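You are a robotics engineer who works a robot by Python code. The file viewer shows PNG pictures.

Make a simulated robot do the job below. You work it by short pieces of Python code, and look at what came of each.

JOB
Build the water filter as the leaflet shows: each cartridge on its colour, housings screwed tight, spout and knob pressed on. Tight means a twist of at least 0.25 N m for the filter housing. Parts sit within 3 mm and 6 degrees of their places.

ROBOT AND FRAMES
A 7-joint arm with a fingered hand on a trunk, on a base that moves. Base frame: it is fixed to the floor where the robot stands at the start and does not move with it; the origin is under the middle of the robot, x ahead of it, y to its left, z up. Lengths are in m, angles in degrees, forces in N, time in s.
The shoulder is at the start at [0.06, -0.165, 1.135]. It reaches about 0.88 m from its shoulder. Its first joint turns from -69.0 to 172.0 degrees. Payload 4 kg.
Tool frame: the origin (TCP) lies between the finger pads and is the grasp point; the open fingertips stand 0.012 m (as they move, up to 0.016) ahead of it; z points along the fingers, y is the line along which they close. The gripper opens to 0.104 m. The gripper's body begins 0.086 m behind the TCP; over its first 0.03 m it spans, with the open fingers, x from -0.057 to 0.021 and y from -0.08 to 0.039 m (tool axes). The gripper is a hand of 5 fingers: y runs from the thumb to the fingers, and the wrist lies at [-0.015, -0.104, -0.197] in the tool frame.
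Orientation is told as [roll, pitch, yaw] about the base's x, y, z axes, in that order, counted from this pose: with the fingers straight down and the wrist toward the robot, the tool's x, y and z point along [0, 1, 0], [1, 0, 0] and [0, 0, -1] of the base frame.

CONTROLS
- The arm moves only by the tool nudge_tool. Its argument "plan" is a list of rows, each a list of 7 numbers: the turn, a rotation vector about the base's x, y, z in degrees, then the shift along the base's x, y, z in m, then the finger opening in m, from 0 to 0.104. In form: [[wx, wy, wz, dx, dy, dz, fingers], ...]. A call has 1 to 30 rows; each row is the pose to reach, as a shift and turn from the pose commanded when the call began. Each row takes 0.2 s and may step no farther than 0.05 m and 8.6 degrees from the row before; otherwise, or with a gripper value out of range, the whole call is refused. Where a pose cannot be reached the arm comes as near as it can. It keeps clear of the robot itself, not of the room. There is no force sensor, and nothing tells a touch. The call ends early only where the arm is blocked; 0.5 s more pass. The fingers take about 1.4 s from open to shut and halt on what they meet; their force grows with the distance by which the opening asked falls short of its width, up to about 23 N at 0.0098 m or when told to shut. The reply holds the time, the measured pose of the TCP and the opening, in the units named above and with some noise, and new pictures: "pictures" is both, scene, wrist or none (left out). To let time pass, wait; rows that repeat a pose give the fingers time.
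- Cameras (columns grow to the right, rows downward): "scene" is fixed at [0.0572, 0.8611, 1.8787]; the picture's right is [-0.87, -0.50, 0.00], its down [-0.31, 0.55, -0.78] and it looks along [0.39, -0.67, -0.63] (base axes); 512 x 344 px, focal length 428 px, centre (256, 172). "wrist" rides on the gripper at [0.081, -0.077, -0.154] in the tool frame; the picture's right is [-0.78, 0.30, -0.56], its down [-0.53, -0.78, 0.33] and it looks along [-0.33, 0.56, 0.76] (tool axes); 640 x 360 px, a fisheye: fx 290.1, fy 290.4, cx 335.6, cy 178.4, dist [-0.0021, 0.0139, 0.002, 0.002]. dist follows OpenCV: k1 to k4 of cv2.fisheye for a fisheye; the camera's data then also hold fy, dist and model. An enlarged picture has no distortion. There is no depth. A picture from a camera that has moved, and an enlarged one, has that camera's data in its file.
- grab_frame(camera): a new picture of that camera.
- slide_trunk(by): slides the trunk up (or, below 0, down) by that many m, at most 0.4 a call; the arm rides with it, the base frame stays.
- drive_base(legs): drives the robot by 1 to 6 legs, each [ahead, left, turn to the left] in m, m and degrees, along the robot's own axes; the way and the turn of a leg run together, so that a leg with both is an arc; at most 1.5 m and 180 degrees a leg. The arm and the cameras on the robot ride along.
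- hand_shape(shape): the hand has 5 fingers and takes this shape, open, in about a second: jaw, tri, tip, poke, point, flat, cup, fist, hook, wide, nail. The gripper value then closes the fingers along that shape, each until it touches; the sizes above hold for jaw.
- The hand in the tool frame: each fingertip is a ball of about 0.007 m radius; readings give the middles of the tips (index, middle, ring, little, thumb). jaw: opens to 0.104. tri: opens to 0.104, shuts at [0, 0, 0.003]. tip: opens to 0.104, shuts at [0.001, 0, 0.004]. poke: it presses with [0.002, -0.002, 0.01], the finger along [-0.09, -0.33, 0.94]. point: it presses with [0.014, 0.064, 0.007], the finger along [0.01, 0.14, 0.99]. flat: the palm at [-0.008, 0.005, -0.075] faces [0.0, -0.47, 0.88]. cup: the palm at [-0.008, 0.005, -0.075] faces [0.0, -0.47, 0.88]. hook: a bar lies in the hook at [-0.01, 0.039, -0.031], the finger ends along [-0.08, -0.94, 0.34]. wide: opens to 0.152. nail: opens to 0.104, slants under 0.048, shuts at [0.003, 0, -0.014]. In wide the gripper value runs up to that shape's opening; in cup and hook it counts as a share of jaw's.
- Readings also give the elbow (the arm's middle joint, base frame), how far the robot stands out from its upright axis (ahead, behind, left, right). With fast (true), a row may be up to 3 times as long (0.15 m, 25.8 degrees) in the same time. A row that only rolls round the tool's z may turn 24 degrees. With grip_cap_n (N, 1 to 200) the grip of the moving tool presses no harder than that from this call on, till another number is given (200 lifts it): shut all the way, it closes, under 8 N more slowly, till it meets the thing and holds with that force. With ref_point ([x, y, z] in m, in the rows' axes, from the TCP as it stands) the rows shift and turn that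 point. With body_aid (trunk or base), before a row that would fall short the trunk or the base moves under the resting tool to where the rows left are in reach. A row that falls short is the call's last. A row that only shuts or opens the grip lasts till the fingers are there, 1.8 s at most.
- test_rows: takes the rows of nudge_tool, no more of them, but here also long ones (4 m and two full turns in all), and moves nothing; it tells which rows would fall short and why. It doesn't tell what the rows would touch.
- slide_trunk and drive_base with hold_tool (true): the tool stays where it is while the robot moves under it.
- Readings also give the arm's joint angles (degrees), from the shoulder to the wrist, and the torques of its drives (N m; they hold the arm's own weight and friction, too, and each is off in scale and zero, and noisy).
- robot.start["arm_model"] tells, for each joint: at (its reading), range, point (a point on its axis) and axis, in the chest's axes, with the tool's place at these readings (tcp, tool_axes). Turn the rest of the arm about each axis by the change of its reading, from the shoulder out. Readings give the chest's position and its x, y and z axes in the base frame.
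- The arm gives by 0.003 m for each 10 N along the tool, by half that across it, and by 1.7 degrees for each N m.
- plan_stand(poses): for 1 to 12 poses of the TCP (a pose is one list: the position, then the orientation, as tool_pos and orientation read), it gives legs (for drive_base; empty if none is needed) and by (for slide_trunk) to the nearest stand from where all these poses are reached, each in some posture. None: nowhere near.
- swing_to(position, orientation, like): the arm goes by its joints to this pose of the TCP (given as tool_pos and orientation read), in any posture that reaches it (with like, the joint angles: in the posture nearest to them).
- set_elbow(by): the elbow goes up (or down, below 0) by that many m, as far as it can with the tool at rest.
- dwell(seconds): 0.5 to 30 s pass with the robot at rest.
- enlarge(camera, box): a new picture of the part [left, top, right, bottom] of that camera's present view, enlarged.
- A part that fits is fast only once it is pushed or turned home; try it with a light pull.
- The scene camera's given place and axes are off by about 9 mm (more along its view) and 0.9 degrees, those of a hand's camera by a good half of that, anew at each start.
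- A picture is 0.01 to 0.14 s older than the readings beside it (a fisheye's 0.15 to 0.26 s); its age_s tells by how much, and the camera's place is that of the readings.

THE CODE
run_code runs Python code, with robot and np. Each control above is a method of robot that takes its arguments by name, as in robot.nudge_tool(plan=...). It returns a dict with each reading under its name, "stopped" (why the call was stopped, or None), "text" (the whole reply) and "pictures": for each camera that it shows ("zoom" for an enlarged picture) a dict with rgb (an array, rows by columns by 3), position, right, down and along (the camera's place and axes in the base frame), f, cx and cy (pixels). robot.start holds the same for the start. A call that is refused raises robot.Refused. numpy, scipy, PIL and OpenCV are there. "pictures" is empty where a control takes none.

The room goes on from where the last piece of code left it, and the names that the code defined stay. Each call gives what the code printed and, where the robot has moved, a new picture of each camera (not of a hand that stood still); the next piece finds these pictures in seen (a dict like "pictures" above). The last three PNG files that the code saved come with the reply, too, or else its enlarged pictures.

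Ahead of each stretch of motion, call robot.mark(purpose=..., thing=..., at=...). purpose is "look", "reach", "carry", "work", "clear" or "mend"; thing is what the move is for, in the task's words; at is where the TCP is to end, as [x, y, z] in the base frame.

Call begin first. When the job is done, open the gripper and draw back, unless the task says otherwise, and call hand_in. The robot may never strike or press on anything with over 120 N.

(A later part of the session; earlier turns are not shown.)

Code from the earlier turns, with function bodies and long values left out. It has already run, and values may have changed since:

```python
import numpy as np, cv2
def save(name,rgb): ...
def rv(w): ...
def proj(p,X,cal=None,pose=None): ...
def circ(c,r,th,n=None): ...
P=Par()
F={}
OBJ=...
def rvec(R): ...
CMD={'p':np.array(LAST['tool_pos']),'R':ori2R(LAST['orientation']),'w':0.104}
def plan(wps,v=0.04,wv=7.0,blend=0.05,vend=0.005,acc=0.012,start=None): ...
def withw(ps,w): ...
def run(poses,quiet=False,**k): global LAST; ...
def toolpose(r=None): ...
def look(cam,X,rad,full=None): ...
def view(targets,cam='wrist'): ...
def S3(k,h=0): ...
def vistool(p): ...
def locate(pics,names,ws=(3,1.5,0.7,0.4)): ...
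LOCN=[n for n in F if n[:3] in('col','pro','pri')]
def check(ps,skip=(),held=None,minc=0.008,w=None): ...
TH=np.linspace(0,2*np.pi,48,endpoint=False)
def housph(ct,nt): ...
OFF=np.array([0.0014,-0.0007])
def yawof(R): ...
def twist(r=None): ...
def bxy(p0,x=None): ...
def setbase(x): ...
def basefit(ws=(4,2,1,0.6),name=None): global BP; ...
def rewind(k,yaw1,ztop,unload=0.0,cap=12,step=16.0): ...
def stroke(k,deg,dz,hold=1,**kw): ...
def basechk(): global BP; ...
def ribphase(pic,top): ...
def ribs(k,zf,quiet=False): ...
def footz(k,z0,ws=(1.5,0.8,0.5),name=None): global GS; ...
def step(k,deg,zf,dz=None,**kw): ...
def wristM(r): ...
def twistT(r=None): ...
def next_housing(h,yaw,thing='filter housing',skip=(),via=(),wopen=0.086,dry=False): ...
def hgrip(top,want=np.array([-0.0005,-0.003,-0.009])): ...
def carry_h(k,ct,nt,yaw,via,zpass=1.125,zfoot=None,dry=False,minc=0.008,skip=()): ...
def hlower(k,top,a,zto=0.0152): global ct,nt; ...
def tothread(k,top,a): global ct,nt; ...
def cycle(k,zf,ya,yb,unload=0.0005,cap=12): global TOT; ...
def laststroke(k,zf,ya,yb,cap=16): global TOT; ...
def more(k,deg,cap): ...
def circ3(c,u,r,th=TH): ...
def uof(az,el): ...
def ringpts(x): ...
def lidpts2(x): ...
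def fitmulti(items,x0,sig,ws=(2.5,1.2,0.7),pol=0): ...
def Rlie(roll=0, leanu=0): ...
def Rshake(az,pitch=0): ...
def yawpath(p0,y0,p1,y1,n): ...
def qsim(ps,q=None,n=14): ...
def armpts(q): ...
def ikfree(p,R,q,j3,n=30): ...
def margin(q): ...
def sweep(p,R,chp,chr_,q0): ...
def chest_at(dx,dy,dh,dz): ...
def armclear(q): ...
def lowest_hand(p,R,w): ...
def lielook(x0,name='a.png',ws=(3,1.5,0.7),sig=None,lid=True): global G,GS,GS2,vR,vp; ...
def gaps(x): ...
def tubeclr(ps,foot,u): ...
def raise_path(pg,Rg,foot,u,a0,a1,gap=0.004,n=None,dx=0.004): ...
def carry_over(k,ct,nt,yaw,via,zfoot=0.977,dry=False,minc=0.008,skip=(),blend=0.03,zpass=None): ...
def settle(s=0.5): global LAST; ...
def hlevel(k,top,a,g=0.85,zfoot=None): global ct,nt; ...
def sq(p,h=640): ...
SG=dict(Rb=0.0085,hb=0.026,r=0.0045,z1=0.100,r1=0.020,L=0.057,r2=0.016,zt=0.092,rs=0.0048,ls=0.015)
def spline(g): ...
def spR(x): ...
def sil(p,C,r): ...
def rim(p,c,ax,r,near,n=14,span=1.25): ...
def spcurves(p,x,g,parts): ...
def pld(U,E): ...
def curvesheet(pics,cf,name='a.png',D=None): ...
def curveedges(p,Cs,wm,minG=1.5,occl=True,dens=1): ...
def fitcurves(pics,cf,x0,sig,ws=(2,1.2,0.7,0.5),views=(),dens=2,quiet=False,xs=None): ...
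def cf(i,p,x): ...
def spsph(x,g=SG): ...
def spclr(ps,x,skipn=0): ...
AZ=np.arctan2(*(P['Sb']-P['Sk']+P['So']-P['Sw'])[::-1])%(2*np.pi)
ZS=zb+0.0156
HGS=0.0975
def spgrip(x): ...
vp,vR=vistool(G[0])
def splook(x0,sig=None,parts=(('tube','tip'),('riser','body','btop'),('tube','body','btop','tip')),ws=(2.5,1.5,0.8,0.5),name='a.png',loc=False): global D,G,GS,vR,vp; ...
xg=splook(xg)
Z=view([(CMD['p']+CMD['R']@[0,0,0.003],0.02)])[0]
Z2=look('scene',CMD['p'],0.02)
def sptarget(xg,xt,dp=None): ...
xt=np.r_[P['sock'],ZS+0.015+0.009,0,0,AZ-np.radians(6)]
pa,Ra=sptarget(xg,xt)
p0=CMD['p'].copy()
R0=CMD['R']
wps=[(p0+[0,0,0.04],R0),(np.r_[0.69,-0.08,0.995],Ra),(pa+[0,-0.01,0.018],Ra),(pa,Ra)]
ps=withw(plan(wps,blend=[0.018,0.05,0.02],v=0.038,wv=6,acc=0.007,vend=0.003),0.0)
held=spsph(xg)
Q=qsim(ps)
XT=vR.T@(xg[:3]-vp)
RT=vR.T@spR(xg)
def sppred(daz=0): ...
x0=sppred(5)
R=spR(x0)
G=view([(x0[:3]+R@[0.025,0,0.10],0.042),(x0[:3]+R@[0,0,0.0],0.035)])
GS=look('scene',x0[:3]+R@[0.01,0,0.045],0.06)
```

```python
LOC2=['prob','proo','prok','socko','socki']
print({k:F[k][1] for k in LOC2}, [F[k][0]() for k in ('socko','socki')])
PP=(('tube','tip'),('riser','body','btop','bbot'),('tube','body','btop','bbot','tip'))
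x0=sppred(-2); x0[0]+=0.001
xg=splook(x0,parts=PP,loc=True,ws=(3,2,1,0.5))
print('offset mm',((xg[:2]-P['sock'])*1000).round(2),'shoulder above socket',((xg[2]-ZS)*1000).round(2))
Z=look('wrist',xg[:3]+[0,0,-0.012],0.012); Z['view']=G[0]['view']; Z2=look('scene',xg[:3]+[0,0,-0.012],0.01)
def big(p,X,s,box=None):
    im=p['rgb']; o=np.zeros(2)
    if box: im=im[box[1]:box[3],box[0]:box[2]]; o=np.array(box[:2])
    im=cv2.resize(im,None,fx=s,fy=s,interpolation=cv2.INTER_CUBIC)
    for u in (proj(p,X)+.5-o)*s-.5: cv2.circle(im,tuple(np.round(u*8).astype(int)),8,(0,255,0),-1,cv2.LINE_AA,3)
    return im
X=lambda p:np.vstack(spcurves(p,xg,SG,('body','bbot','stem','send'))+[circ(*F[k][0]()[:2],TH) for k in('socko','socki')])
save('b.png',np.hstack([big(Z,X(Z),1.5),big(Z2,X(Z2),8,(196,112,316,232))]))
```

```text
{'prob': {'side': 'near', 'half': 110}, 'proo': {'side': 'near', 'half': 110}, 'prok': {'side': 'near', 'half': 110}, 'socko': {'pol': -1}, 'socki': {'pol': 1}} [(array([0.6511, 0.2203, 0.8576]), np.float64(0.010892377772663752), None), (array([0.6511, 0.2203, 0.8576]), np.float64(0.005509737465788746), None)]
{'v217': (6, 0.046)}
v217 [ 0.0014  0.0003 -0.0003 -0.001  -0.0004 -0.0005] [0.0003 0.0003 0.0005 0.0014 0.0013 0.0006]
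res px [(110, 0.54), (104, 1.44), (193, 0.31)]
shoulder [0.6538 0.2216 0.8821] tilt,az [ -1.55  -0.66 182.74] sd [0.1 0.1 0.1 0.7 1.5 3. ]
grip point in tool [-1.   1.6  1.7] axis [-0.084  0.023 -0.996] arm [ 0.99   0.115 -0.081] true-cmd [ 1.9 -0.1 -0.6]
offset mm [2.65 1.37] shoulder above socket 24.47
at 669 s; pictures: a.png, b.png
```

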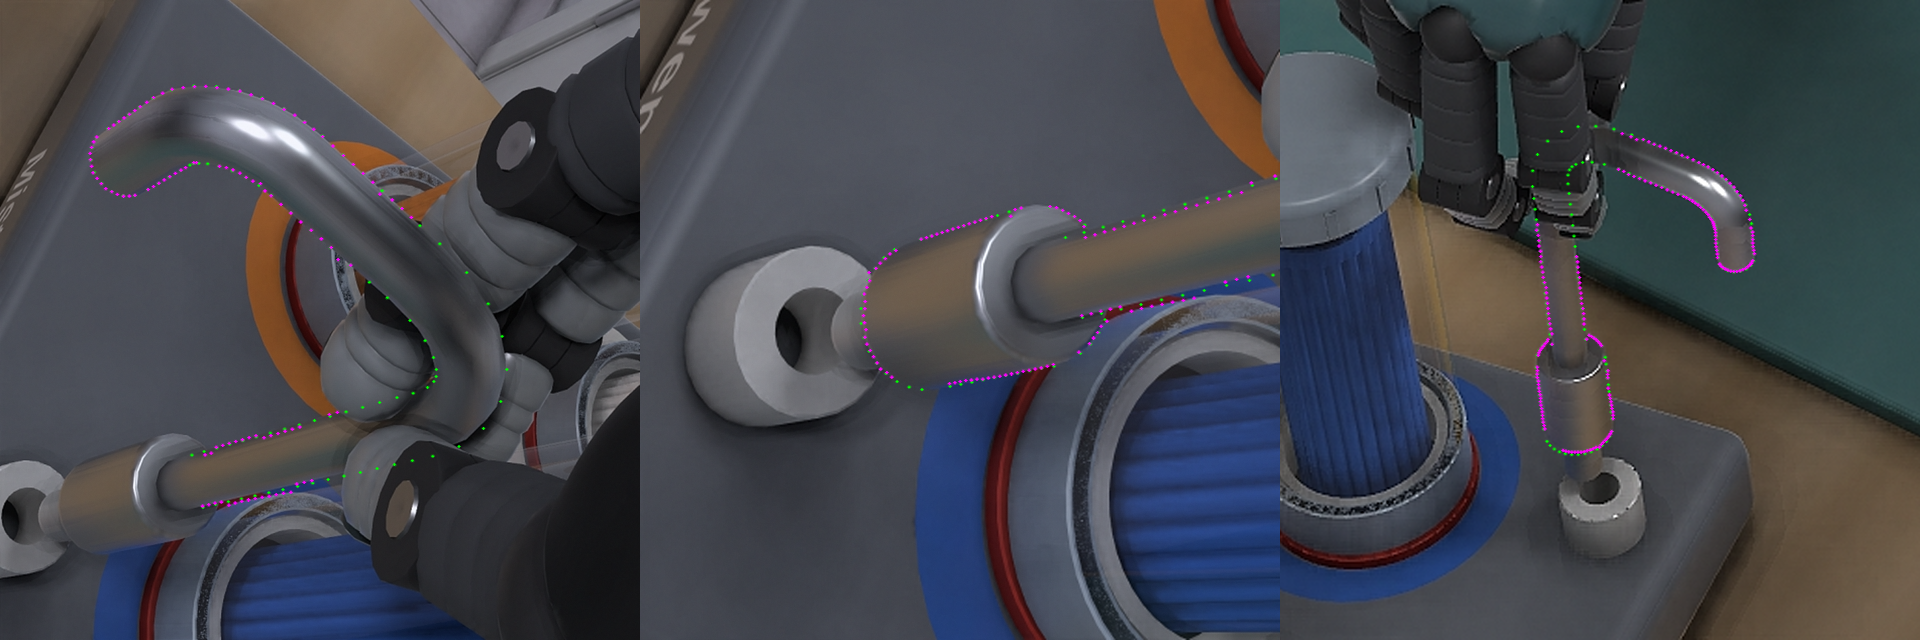

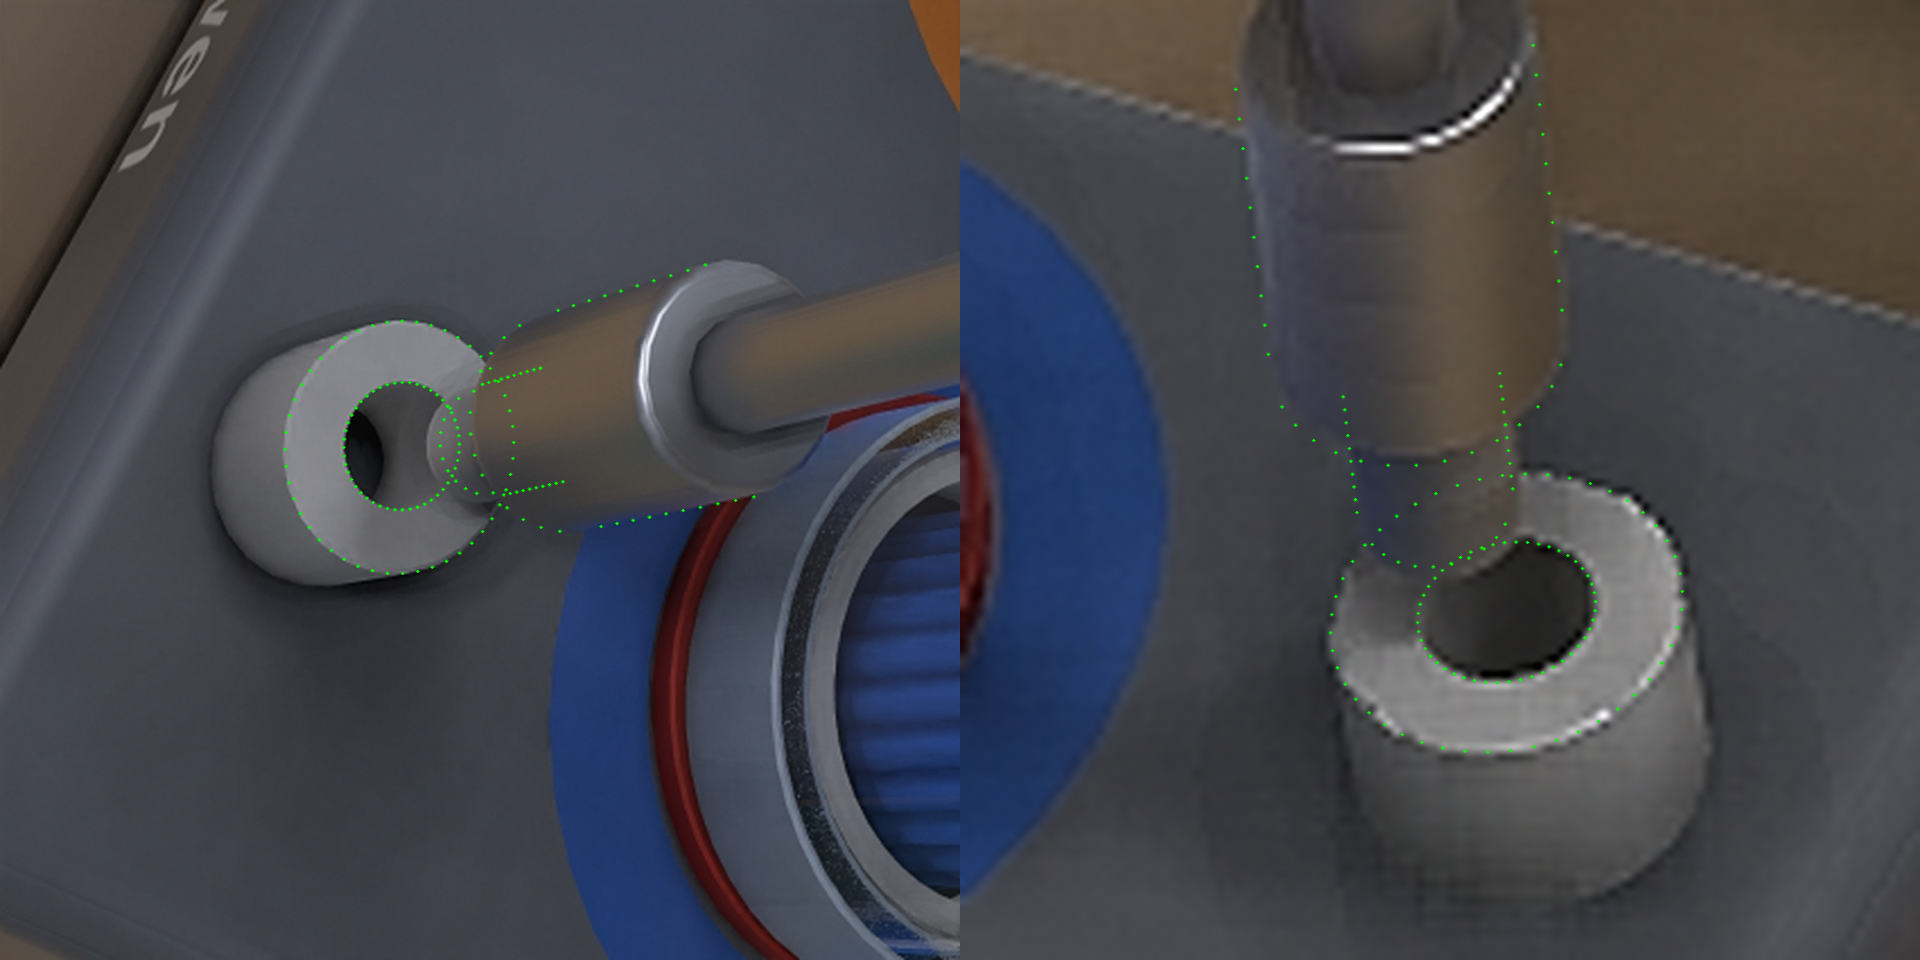

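```python
def stemcurves(p,x,g):
    R=spR(x); W=lambda C:np.asarray(C)@R.T+x[:3]; ax=R[:,2]; Zl=lambda a,b,n:W(np.c_[np.zeros((n,2)),np.linspace(a,b,n)])
    out=spcurves(p,x,g,('body','btop'))+[rim(p,W([0,0,g['zs']+0.0003]),ax,g['Rb'],True),rim(p,W([0,0,-g['ls']+0.0003]),ax,g['rs']-0.0002,True,10,1.1)]
    if p['cam']=='scene': out+=sil(p,Zl(-g['ls']+0.001,-0.009,6),g['rs'])
    return out
SG['zs']=0.0
pics=[G[0],Z,Z2,GS]
def cf(i,p,x):
    g={**SG,'ls':x[6],'rs':x[7],'zs':x[8],'hb':x[9],'Rb':x[10]}
    return spcurves(p,x[:6],g,('arm','tip')) if i==0 else (spcurves(p,x[:6],g,('tube','tip')) if i==3 else stemcurves(p,x[:6],g))
y,sd,D=fitcurves(pics,cf,np.r_[xg,0.0165,0.005,0.0005,SG['hb'],0.009],[0.002]*3+[0.02]*2+[0.05]+[0.002,0.0005,0.001,0.001,0.0002],ws=(1.2,0.8,0.5,0.35))
print(y.round(4),(sd*1000).round(2)); R=spR(y); tip=y[:3]-R[:,2]*y[6]; print('tip offset',((tip-np.r_[P['sock'],ZS])*1000).round(2),np.degrees(y[3:6]))
X=lambda i,p:np.vstack(cf(i,p,y))
save('b.png',np.hstack([big(Z,X(1,Z),1.5),big(Z2,X(2,Z2),8,(196,102,316,222))]))
```

```text
res px [(77, 0.29), (81, 0.38), (107, 0.24), (126, 0.23)]
[ 0.6536  0.2215  0.882  -0.0249 -0.0077  3.1938  0.0163  0.005   0.0011  0.0291  0.0089] [0.05 0.05 0.07 0.7  1.28 2.67 0.3  0.1  0.18 0.19 0.02]
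tip offset [2.84 1.31 7.94] [ -1.425   -0.4402 182.99  ]
at 669 s; pictures: b.png
```

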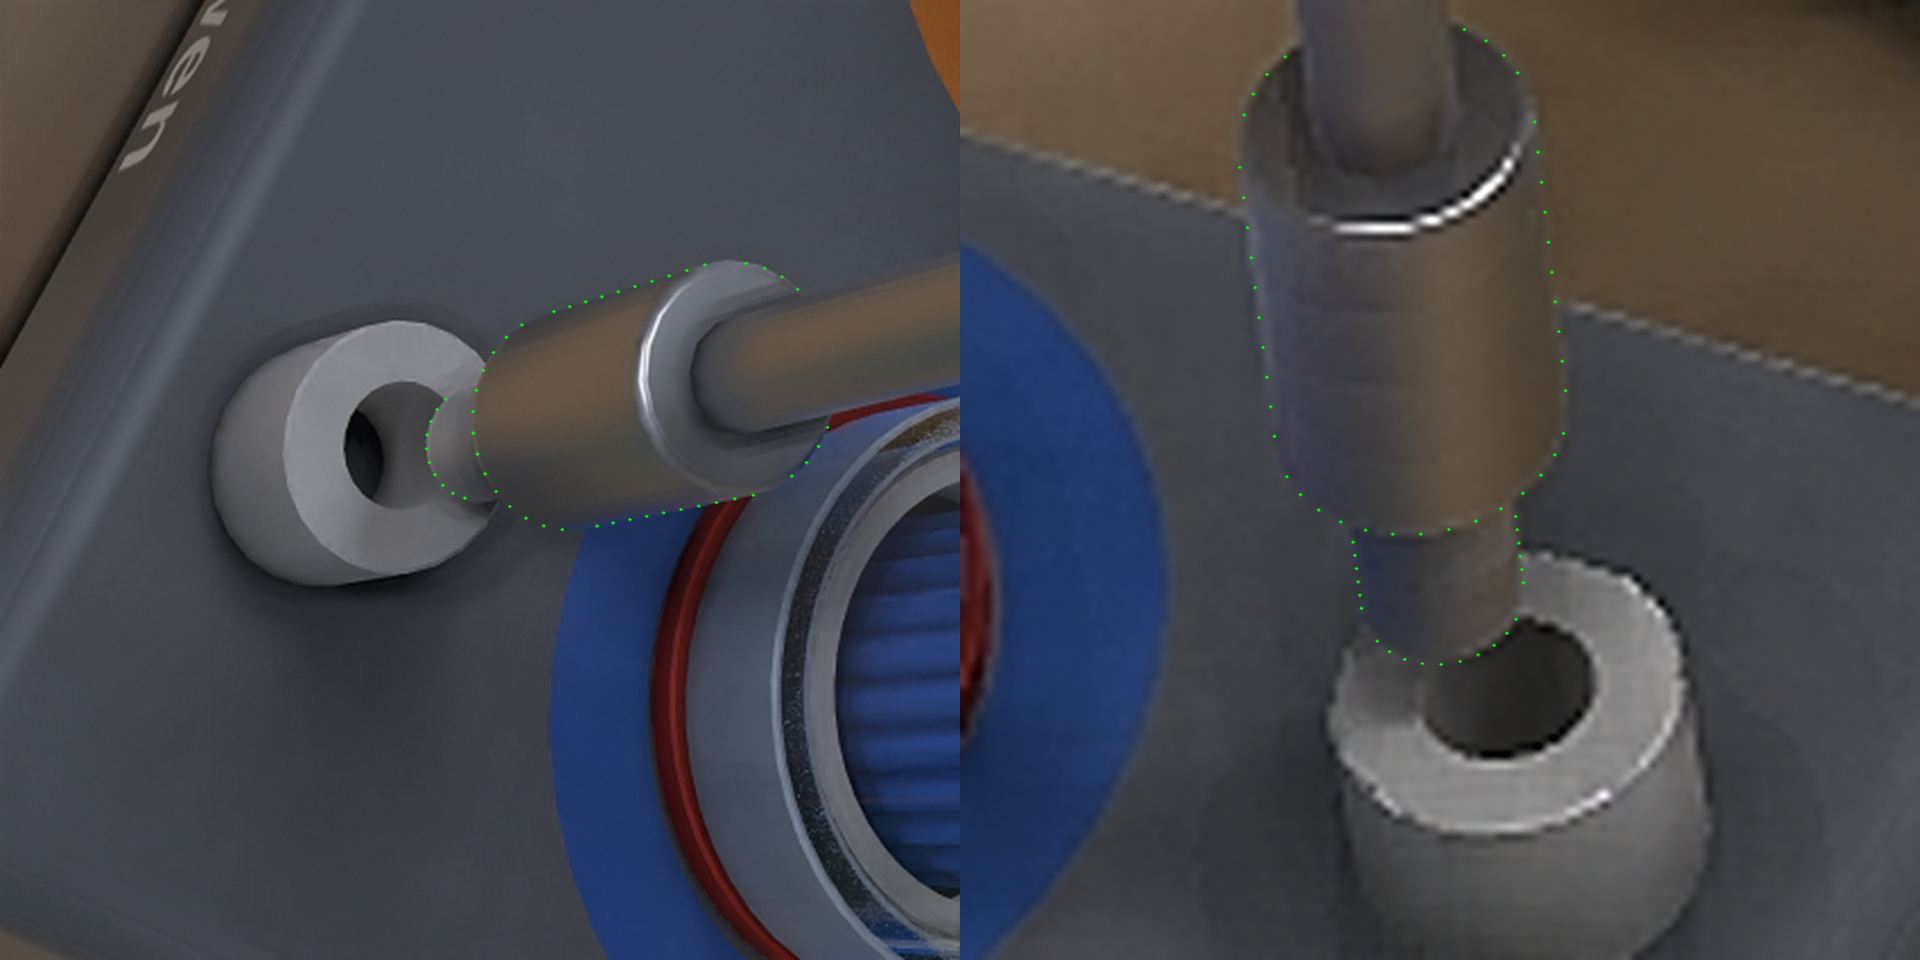

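```python
SG.update(ls=0.0163,rs=0.005,zs=0.0011,hb=0.0291,Rb=0.0089); xg=y[:6].copy()
def spcheck(x0,ws=(1.5,0.8,0.5,0.35),stem=True,loc=None):
    global G,GS,vp,vR,Z,Z2
    R=spR(x0)
    G=view([(S3('b',0.01),0.05),(S3('o',0.01),0.05),(S3('k',0.01),0.05),(np.r_[P['sock'],ZS+0.005],0.03),(x0[:3]+R@[0.025,0,0.10],0.042)]); locate(G[:-1],loc or LOC2)
    vp,vR=vistool(G[0]); Z=G[3]; GS=look('scene',x0[:3]+R@[0.01,0,0.05],0.06); Z2=GS; pics=[G[4],Z,GS]
    def cf(i,p,x):
        if i==0: return spcurves(p,x,SG,('arm','tip'))
        c=stemcurves(p,x,SG); c=c if stem else c[:5]
        return c+(spcurves(p,x,SG,('tube','tip')) if i==2 else [])
    x,sd,D=fitcurves(pics,cf,x0,[0.002]*3+[0.02]*2+[0.08],ws=ws); R=spR(x); tip=x[:3]-R[:,2]*SG['ls']
    print('TIP offset mm',((tip-np.r_[P['sock'],ZS])*1000).round(2),'tilt',np.degrees(x[3:5]).round(2),'az err',np.degrees(x[5]-AZ).round(1))
    print('grip point in tool',(vR.T@(x[:3]+R@[0,0,HGS-0.0035]-vp)*1000).round(1),'axis',(vR.T@R[:,2]).round(3),'arm',(vR.T@R[:,0]).round(3),'true-cmd',((vp-CMD['p'])*1000).round(1))
    curvesheet(pics,lambda i,p:cf(i,p,x),'a.png'); return x
xt=np.r_[P['sock'],ZS+SG['ls']+0.002,0,0,AZ]
pa,Ra=sptarget(xg,xt); p0=CMD['p'].copy(); R0=CMD['R']; w=rvec(Ra@R0.T); print(pa-p0,np.degrees(w))
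ps=[(p0+(pa-p0)*[t,t,tz],rv(w*t)@R0,0.0) for t,tz in((0.35,0.25),(0.8,0.6),(1,0.88),(1,1))]
r=run(ps); settle(); print(LAST['fingertips'])
xg=spcheck(xt)
```

```text
[ 0.0002 -0.0005 -0.0059] [-0.5254  1.3968  6.8946]
t 670.7 pos [0.6495, 0.2185, 0.9711] ori [-5.1, -1.4, 106.1] w 0.001 stopped None
  q [108.5, 55.5, -121.1, 119.5, 106.6, -34.5, -31.6] tq [9.88, -3.09, 7.24, -0.08, 0.27, 0.65, 0.01]
  err mm [ 0.8  0.2 -1.1] deg [ 0.12 -0.05 -0.06] elbow [0.6275, -0.1869, 1.2678]
t 671.2 pos [0.6495, 0.2185, 0.9711] ori [-5.0, -1.4, 106.1] w 0.001 stopped None
  q [108.5, 55.5, -121.1, 119.5, 106.6, -34.5, -31.6] tq [9.95, -4.09, 7.44, -0.51, 0.36, 0.61, -0.01]
[[0.0084, 0.0049, 0.0044], [-0.0089, 0.0045, 0.0042], [-0.0255, -0.0039, -0.0661], [-0.0366, -0.0052, -0.0703], [-0.0008, -0.0079, 0.0029]]
{'v218': (6, 0.054)}
v218 [ 0.0015 -0.0002 -0.0005 -0.001  -0.0003  0.0004] [0.0004 0.0004 0.0005 0.0015 0.0014 0.0007]
res px [(91, 0.24), (86, 0.59), (234, 0.27)]
TIP offset mm [-0.9  -0.39  2.23] tilt [-0.15  0.11] az err -0.2
grip point in tool [-1.   1.8  1.9] axis [-0.085  0.027 -0.996] arm [ 0.991  0.109 -0.081] true-cmd [ 0.7 -0.3 -0.3]
at 671 s; pictures: scene, wrist, a.png
```

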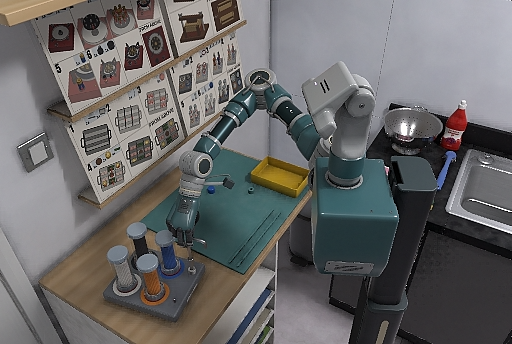

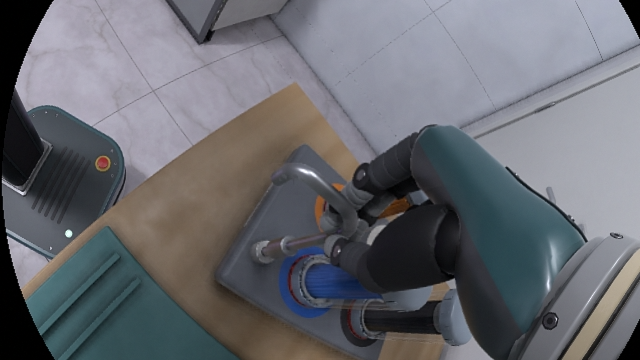

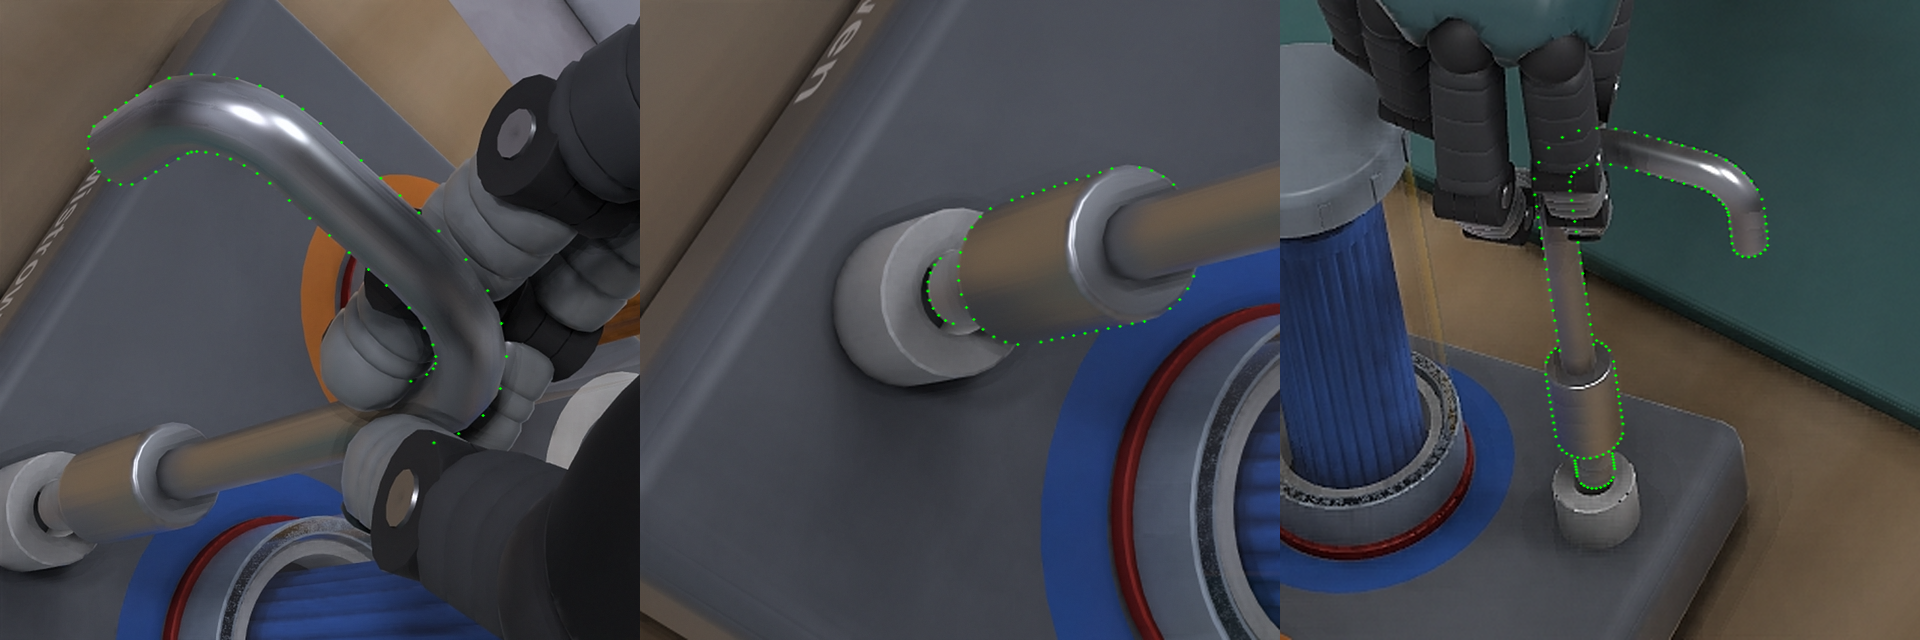

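```python
p0=CMD['p'].copy(); R0=CMD['R']; d=np.array([0.0008,0.0004,-0.0011])
r=run([(p0+d,R0,0.0)]); settle()
xg=spcheck(xg+np.r_[d,0,0,0])
```

```text
t 671.6 pos [0.6491, 0.2183, 0.972] ori [-5.0, -1.4, 106.1] w 0.001 stopped None
  q [108.3, 55.4, -121.0, 119.2, 106.8, -34.5, -31.8] tq [9.82, -4.47, 7.52, -0.7, 0.46, 0.54, -0.06]
  err mm [-0.4 -0.4  0.9] deg [ 0.09  0.05 -0.06] elbow [0.6315, -0.1859, 1.2701]
t 672.1 pos [0.6493, 0.2182, 0.9715] ori [-5.1, -1.4, 106.1] w 0.001 stopped None
  q [108.2, 55.4, -121.0, 119.2, 106.8, -34.4, -31.9] tq [9.69, -3.02, 7.39, -0.74, 0.39, 0.64, -0.07]
{'v219': (7, 0.051)}
v219 [-0.0004 -0.0004  0.0005 -0.0004  0.0015  0.001 ] [0.0003 0.0003 0.0005 0.0014 0.0014 0.0007]
res px [(76, 0.23), (88, 0.62), (229, 0.23)]
TIP offset mm [ 0.21 -0.02  1.54] tilt [-0.14  0.11] az err -0.2
grip point in tool [-1.   1.9  2. ] axis [-0.084  0.027 -0.996] arm [ 0.991  0.109 -0.081] true-cmd [ 1.  -0.4  0.2]
at 672 s; pictures: scene, wrist, a.png
```

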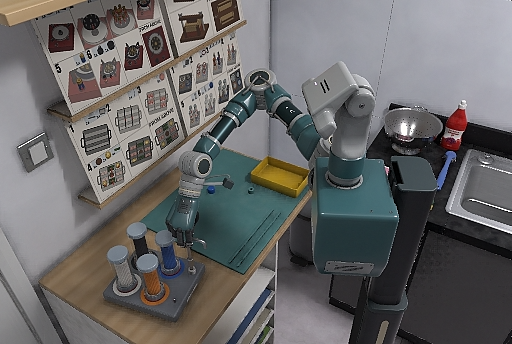

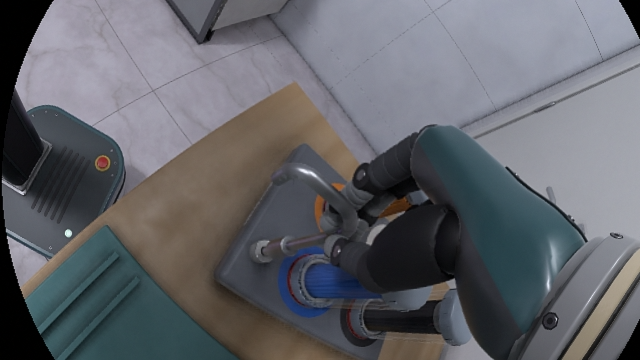

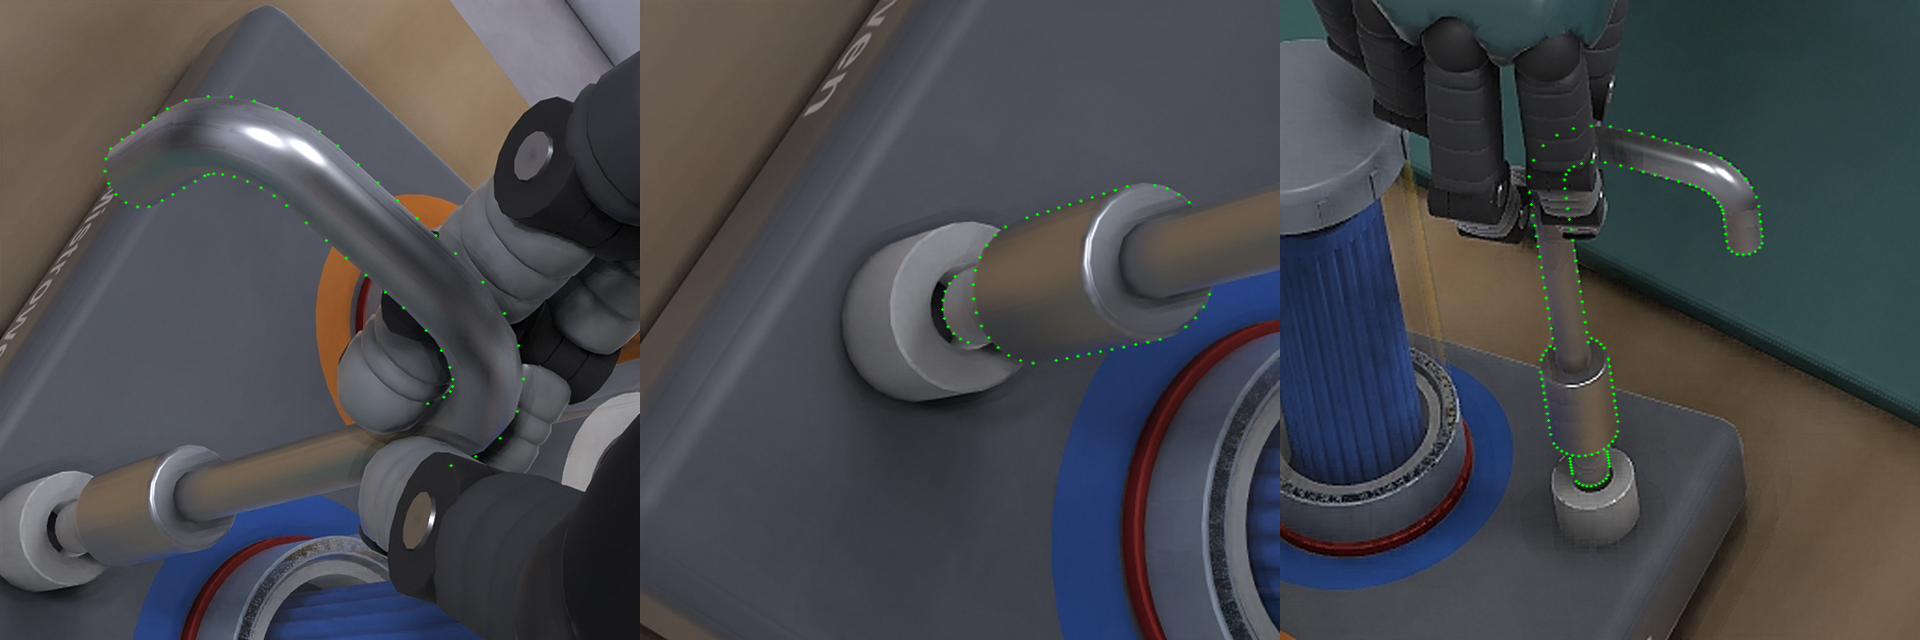

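```python
p0=CMD['p'].copy(); R0=CMD['R']
r=run([(p0-[0,0,d],R0,0.0) for d in(0.001,0.0024,0.004,0.006)]); settle(); print(LAST['fingertips'])
xg=spcheck(xg-[0,0,0.005,0,0,0],stem=False,loc=['prob','proo','prok','socko'],ws=(2,1,0.5,0.35))
```

```text
t 673.2 pos [0.6501, 0.2195, 0.9679] ori [-5.0, -1.6, 105.9] w 0.0012 stopped None
  q [107.6, 55.2, -121.0, 118.9, 106.4, -33.9, -31.9] tq [7.74, -4.43, 5.03, -0.98, -0.15, 0.21, -0.11]
  err mm [0.6 0.8 2.8] deg [ 0.28  0.1  -0.26] elbow [0.6315, -0.1862, 1.2664]
t 673.7 pos [0.6503, 0.2197, 0.9679] ori [-5.0, -1.6, 105.9] w 0.0012 stopped None
  q [107.6, 55.2, -121.0, 118.9, 106.4, -33.9, -31.9] tq [7.94, -4.21, 4.97, -0.81, -0.09, 0.14, -0.1]
[[0.0094, 0.0047, 0.0036], [-0.0082, 0.0049, 0.0026], [-0.0255, -0.0039, -0.0661], [-0.0366, -0.0052, -0.0703], [-0.0005, -0.0074, 0.002]]
{'v220': (5, 0.038)}
v220 [ 0.0015  0.0003 -0.0007 -0.0028  0.0006 -0.0001] [0.0004 0.0004 0.0005 0.0015 0.0014 0.0007]
res px [(82, 0.39), (69, 0.56), (197, 0.28)]
TIP offset mm [ 0.68 -0.41 -0.25] tilt [-0.27  1.06] az err 0.0
grip point in tool [-1.   2.1  0.8] axis [-0.088  0.046 -0.995] arm [ 0.991  0.105 -0.083] true-cmd [1.4 0.9 3.2]
at 674 s; pictures: scene, wrist, a.png
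```

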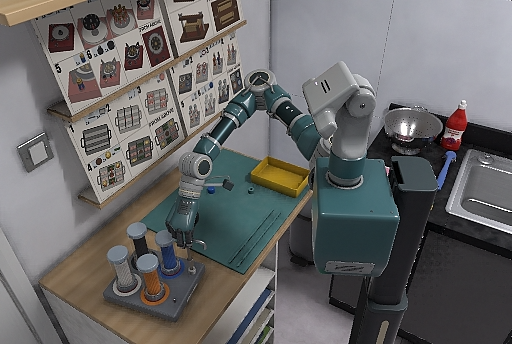

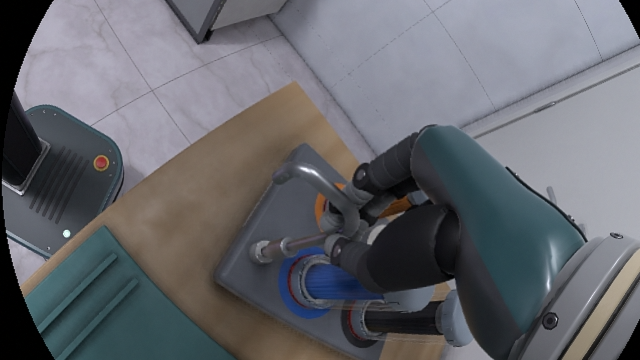

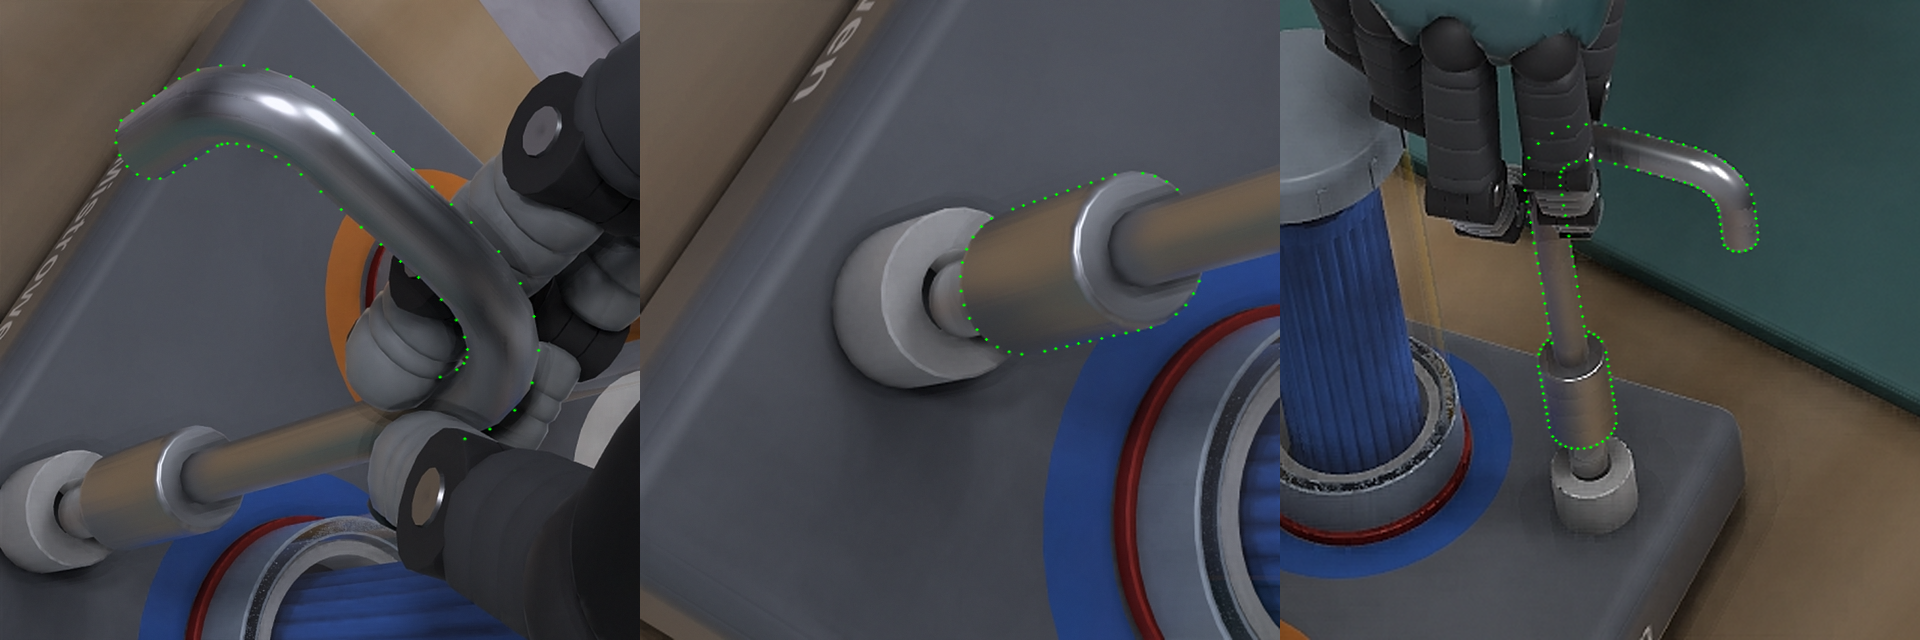

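```python
p0=CMD['p'].copy(); R0=CMD['R']; d=np.array([-0.0006,0.0004,0])
robot.mark(purpose='mend',thing='spout',at=list(map(float,p0+d)))
r=run([(p0+[0,0,0.004],R0,0.0),(p0+d+[0,0,0.0062],R0,0.0),(p0+d+[0,0,0.0052],R0,0.0),(p0+d+[0,0,0.0042],R0,0.0)]); settle(); print(LAST['fingertips'])
xg=spcheck(np.r_[P['sock'],ZS+SG['ls']+0.0007,0,0.005,AZ],ws=(2,1,0.5,0.35))
```

```text
t 675.0 pos [0.6485, 0.2184, 0.9699] ori [-5.0, -1.4, 105.9] w 0.0011 stopped None
  q [107.8, 55.3, -120.8, 119.2, 106.2, -34.3, -31.5] tq [9.76, -3.91, 7.47, -0.67, 0.33, 0.61, 0.02]
  err mm [-0.4 -0.7  0.6] deg [ 0.09  0.05 -0.26] elbow [0.6296, -0.187, 1.2672]
t 675.5 pos [0.6485, 0.2187, 0.97] ori [-5.0, -1.4, 105.9] w 0.0007 stopped None
  q [107.8, 55.3, -120.8, 119.2, 106.2, -34.3, -31.5] tq [10.38, -3.06, 7.48, -0.38, 0.36, 0.55, -0.03]
[[0.0094, 0.0047, 0.0036], [-0.0082, 0.0049, 0.0026], [-0.0255, -0.0039, -0.0661], [-0.0366, -0.0052, -0.0703], [-0.0006, -0.0078, 0.0021]]
{'v221': (7, 0.052)}
v221 [0.0007 0.     0.0005 0.0008 0.     0.0004] [0.0003 0.0003 0.0005 0.0014 0.0014 0.0007]
res px [(80, 0.37), (86, 0.68), (243, 0.24)]
TIP offset mm [ 0.52  1.42 -0.41] tilt [-0.62 -0.04] az err -0.1
grip point in tool [-1.   2.2  1.9] axis [-0.075  0.027 -0.997] arm [ 0.992  0.108 -0.072] true-cmd [ 1.1  0.1 -0.1]
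at 675 s; pictures: scene, wrist, a.png
```

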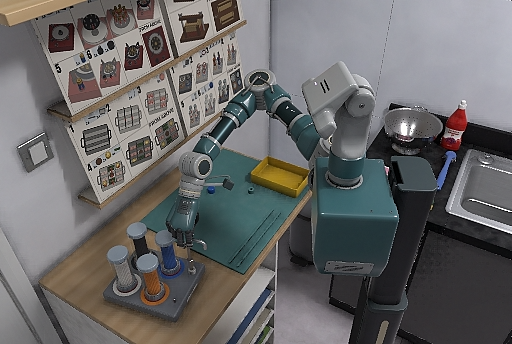

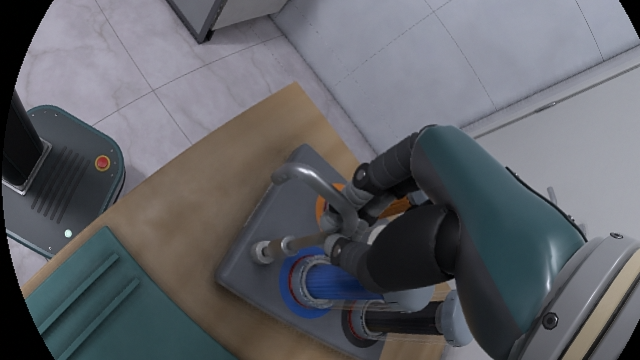

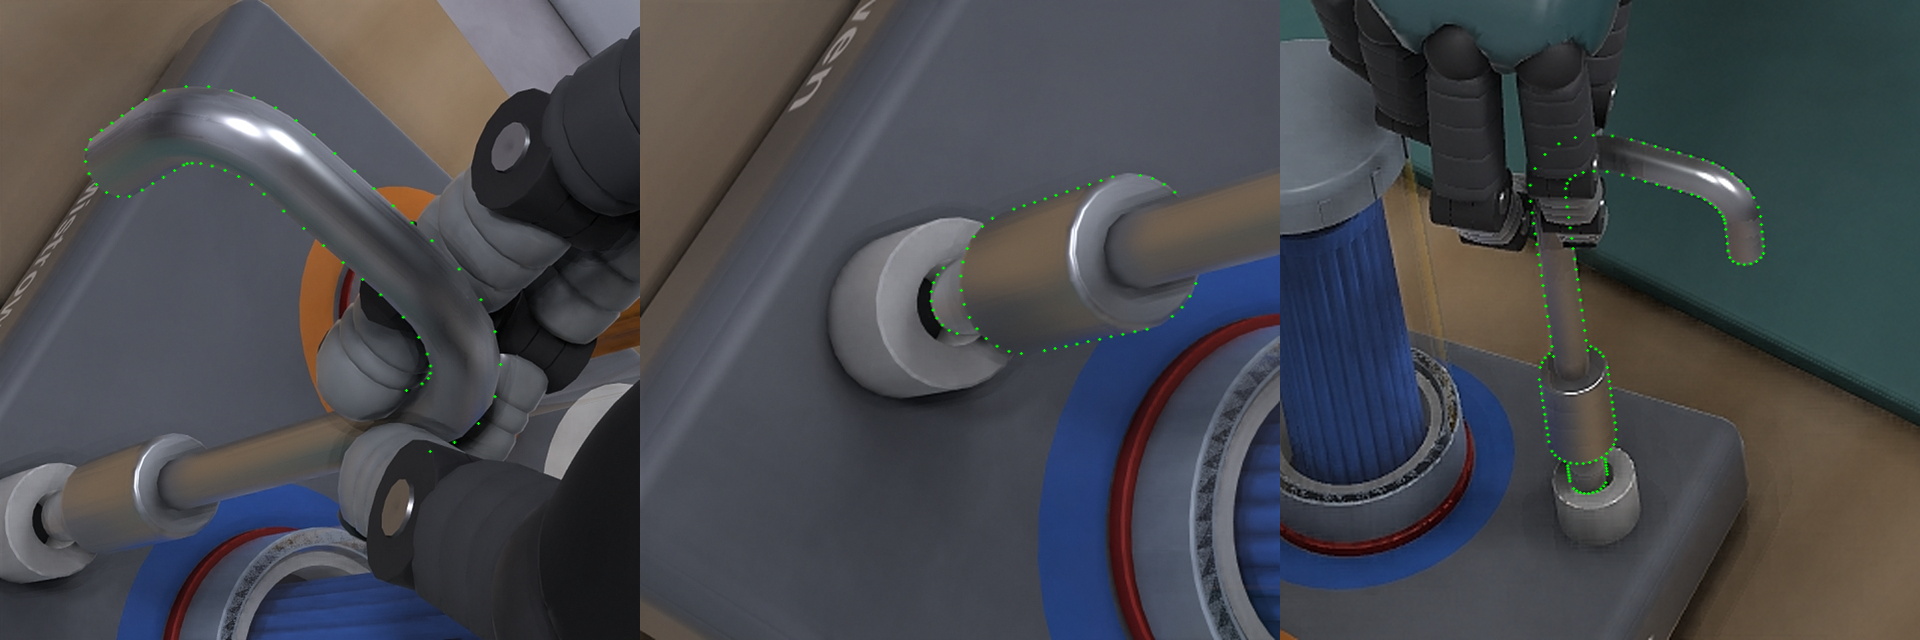

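```python
p0=CMD['p'].copy(); R0=CMD['R']; d=np.array([-0.0005,-0.0012,0.0001])
r=run([(p0+d*0.5,R0,0.0),(p0+d,R0,0.0)]); settle()
xg=spcheck(xg+np.r_[d,0,0,0],ws=(2,1,0.5,0.35))
```

```text
t 676.1 pos [0.6495, 0.2167, 0.97] ori [-5.0, -1.4, 105.9] w 0.0007 stopped None
  q [107.8, 55.7, -120.8, 119.4, 106.3, -34.5, -31.6] tq [10.53, -3.66, 7.37, -0.11, 0.35, 0.6, -0.05]
  err mm [ 1.1 -1.2  0.6] deg [ 0.09  0.05 -0.26] elbow [0.6301, -0.1882, 1.2684]
t 676.6 pos [0.6496, 0.217, 0.97] ori [-5.0, -1.4, 105.9] w 0.0007 stopped None
  q [107.8, 55.6, -120.8, 119.4, 106.3, -34.5, -31.6] tq [9.94, -3.94, 7.43, -0.41, 0.36, 0.61, -0.02]
{'v222': (7, 0.048)}
v222 [ 0.0009 -0.0003  0.0001 -0.0005  0.0006  0.0009] [0.0003 0.0003 0.0005 0.0015 0.0014 0.0007]
res px [(81, 0.33), (86, 0.48), (245, 0.23)]
TIP offset mm [1.29 0.95 0.25] tilt [-1.07 -0.77] az err -0.6
grip point in tool [-1.   1.9  1.7] axis [-0.065  0.017 -0.998] arm [ 0.991  0.116 -0.062] true-cmd [ 1.4 -0.3  0.3]
at 677 s; pictures: scene, wrist, a.png
```

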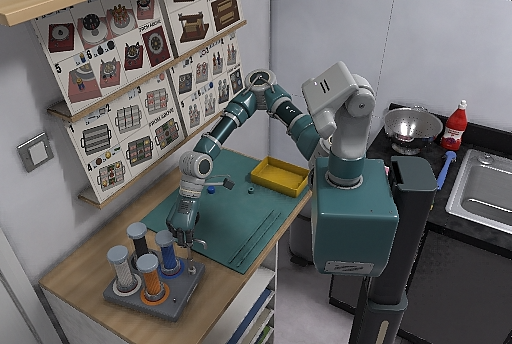

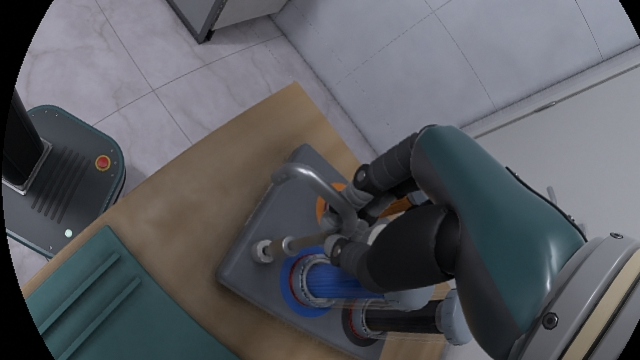

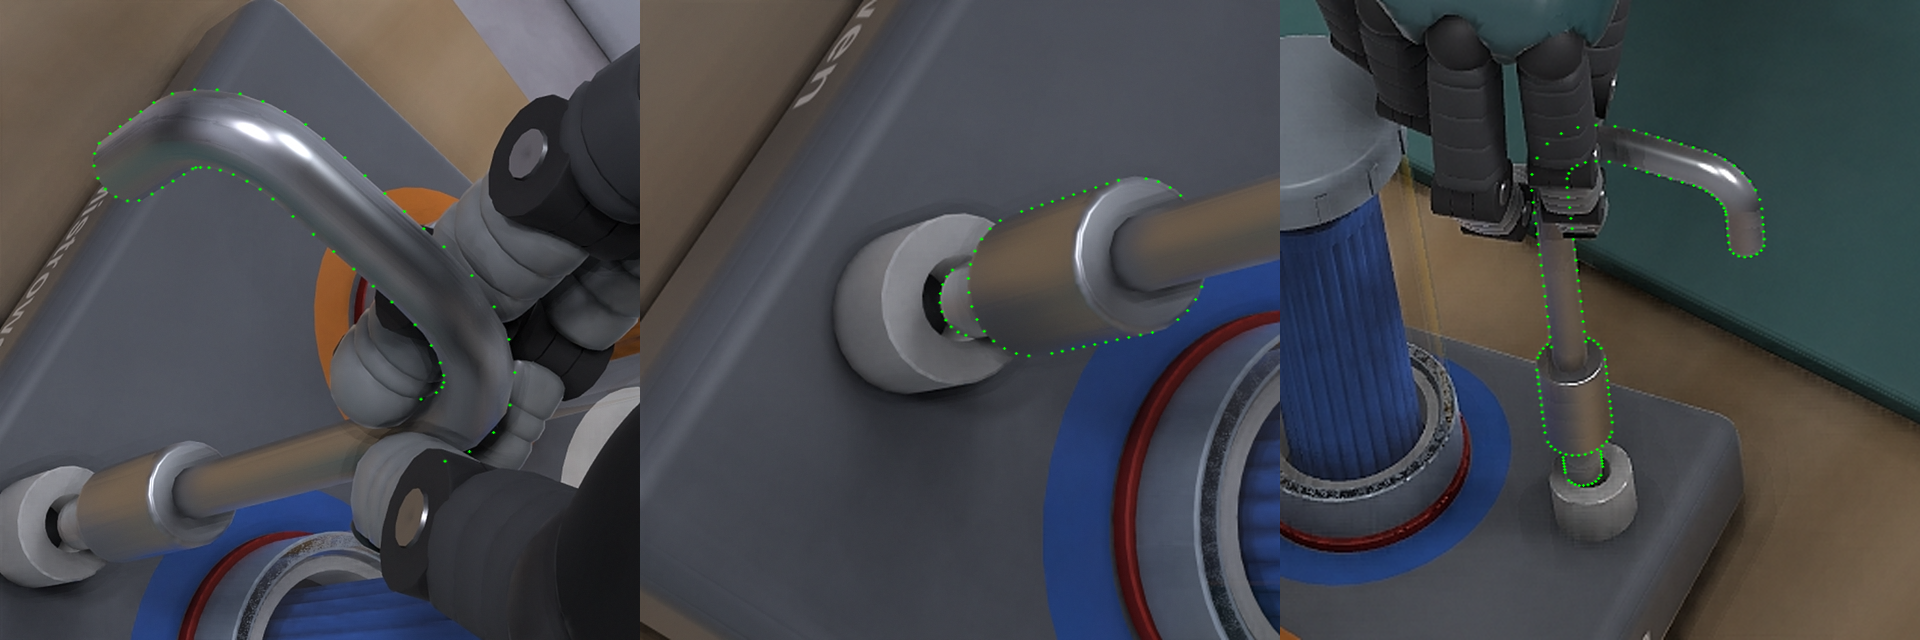

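```python
def tipfine(x0,n=2,stem=True):
    global Z,Z2
    out=[]
    for it in range(n):
        Z=view([(np.r_[P['sock'],ZS+0.012],0.02)])[0]; Z2=look('scene',np.r_[P['sock'],ZS+0.012],0.01); pics=[Z,Z2]
        def cf(i,p,x):
            c=np.r_[P['sock'],ZS]+x[3:6]; ez=np.array([0,0,1.]); xx=np.r_[x[:3],x0[3:]]; s=stemcurves(p,xx,SG)
            return (s if stem else s[:5])+[rim(p,c,ez,0.0109,True,24,1.9)]+([rim(p,c,ez,0.0055,True,12,1.3)] if stem else [])
        x,sd,D=fitcurves(pics,cf,np.r_[x0[:3],0,0,0],[0.002]*6,ws=(2,1,0.5,0.3),quiet=True)
        tip=x[:3]-spR(x0)[:,2]*SG['ls']-np.r_[P['sock'],ZS]-x[3:6]; out.append(tip); print('tip mm',(tip*1000).round(2),'socket shift',(x[3:6]*1000).round(2))
    save('b.png',np.hstack([big(Z,np.vstack(cf(0,Z,x)),1.5),big(Z2,np.vstack(cf(1,Z2,x)),8,(196,112,316,232))])); return np.mean(out,0)
t_=tipfine(xg,3)
```

```text
tip mm [ 1.45  1.18 -0.16] socket shift [-0.76  0.18  0.32]
tip mm [ 1.45  1.17 -0.15] socket shift [-0.76  0.18  0.33]
tip mm [ 1.45  1.17 -0.15] socket shift [-0.76  0.18  0.32]
at 677 s; pictures: b.png
```

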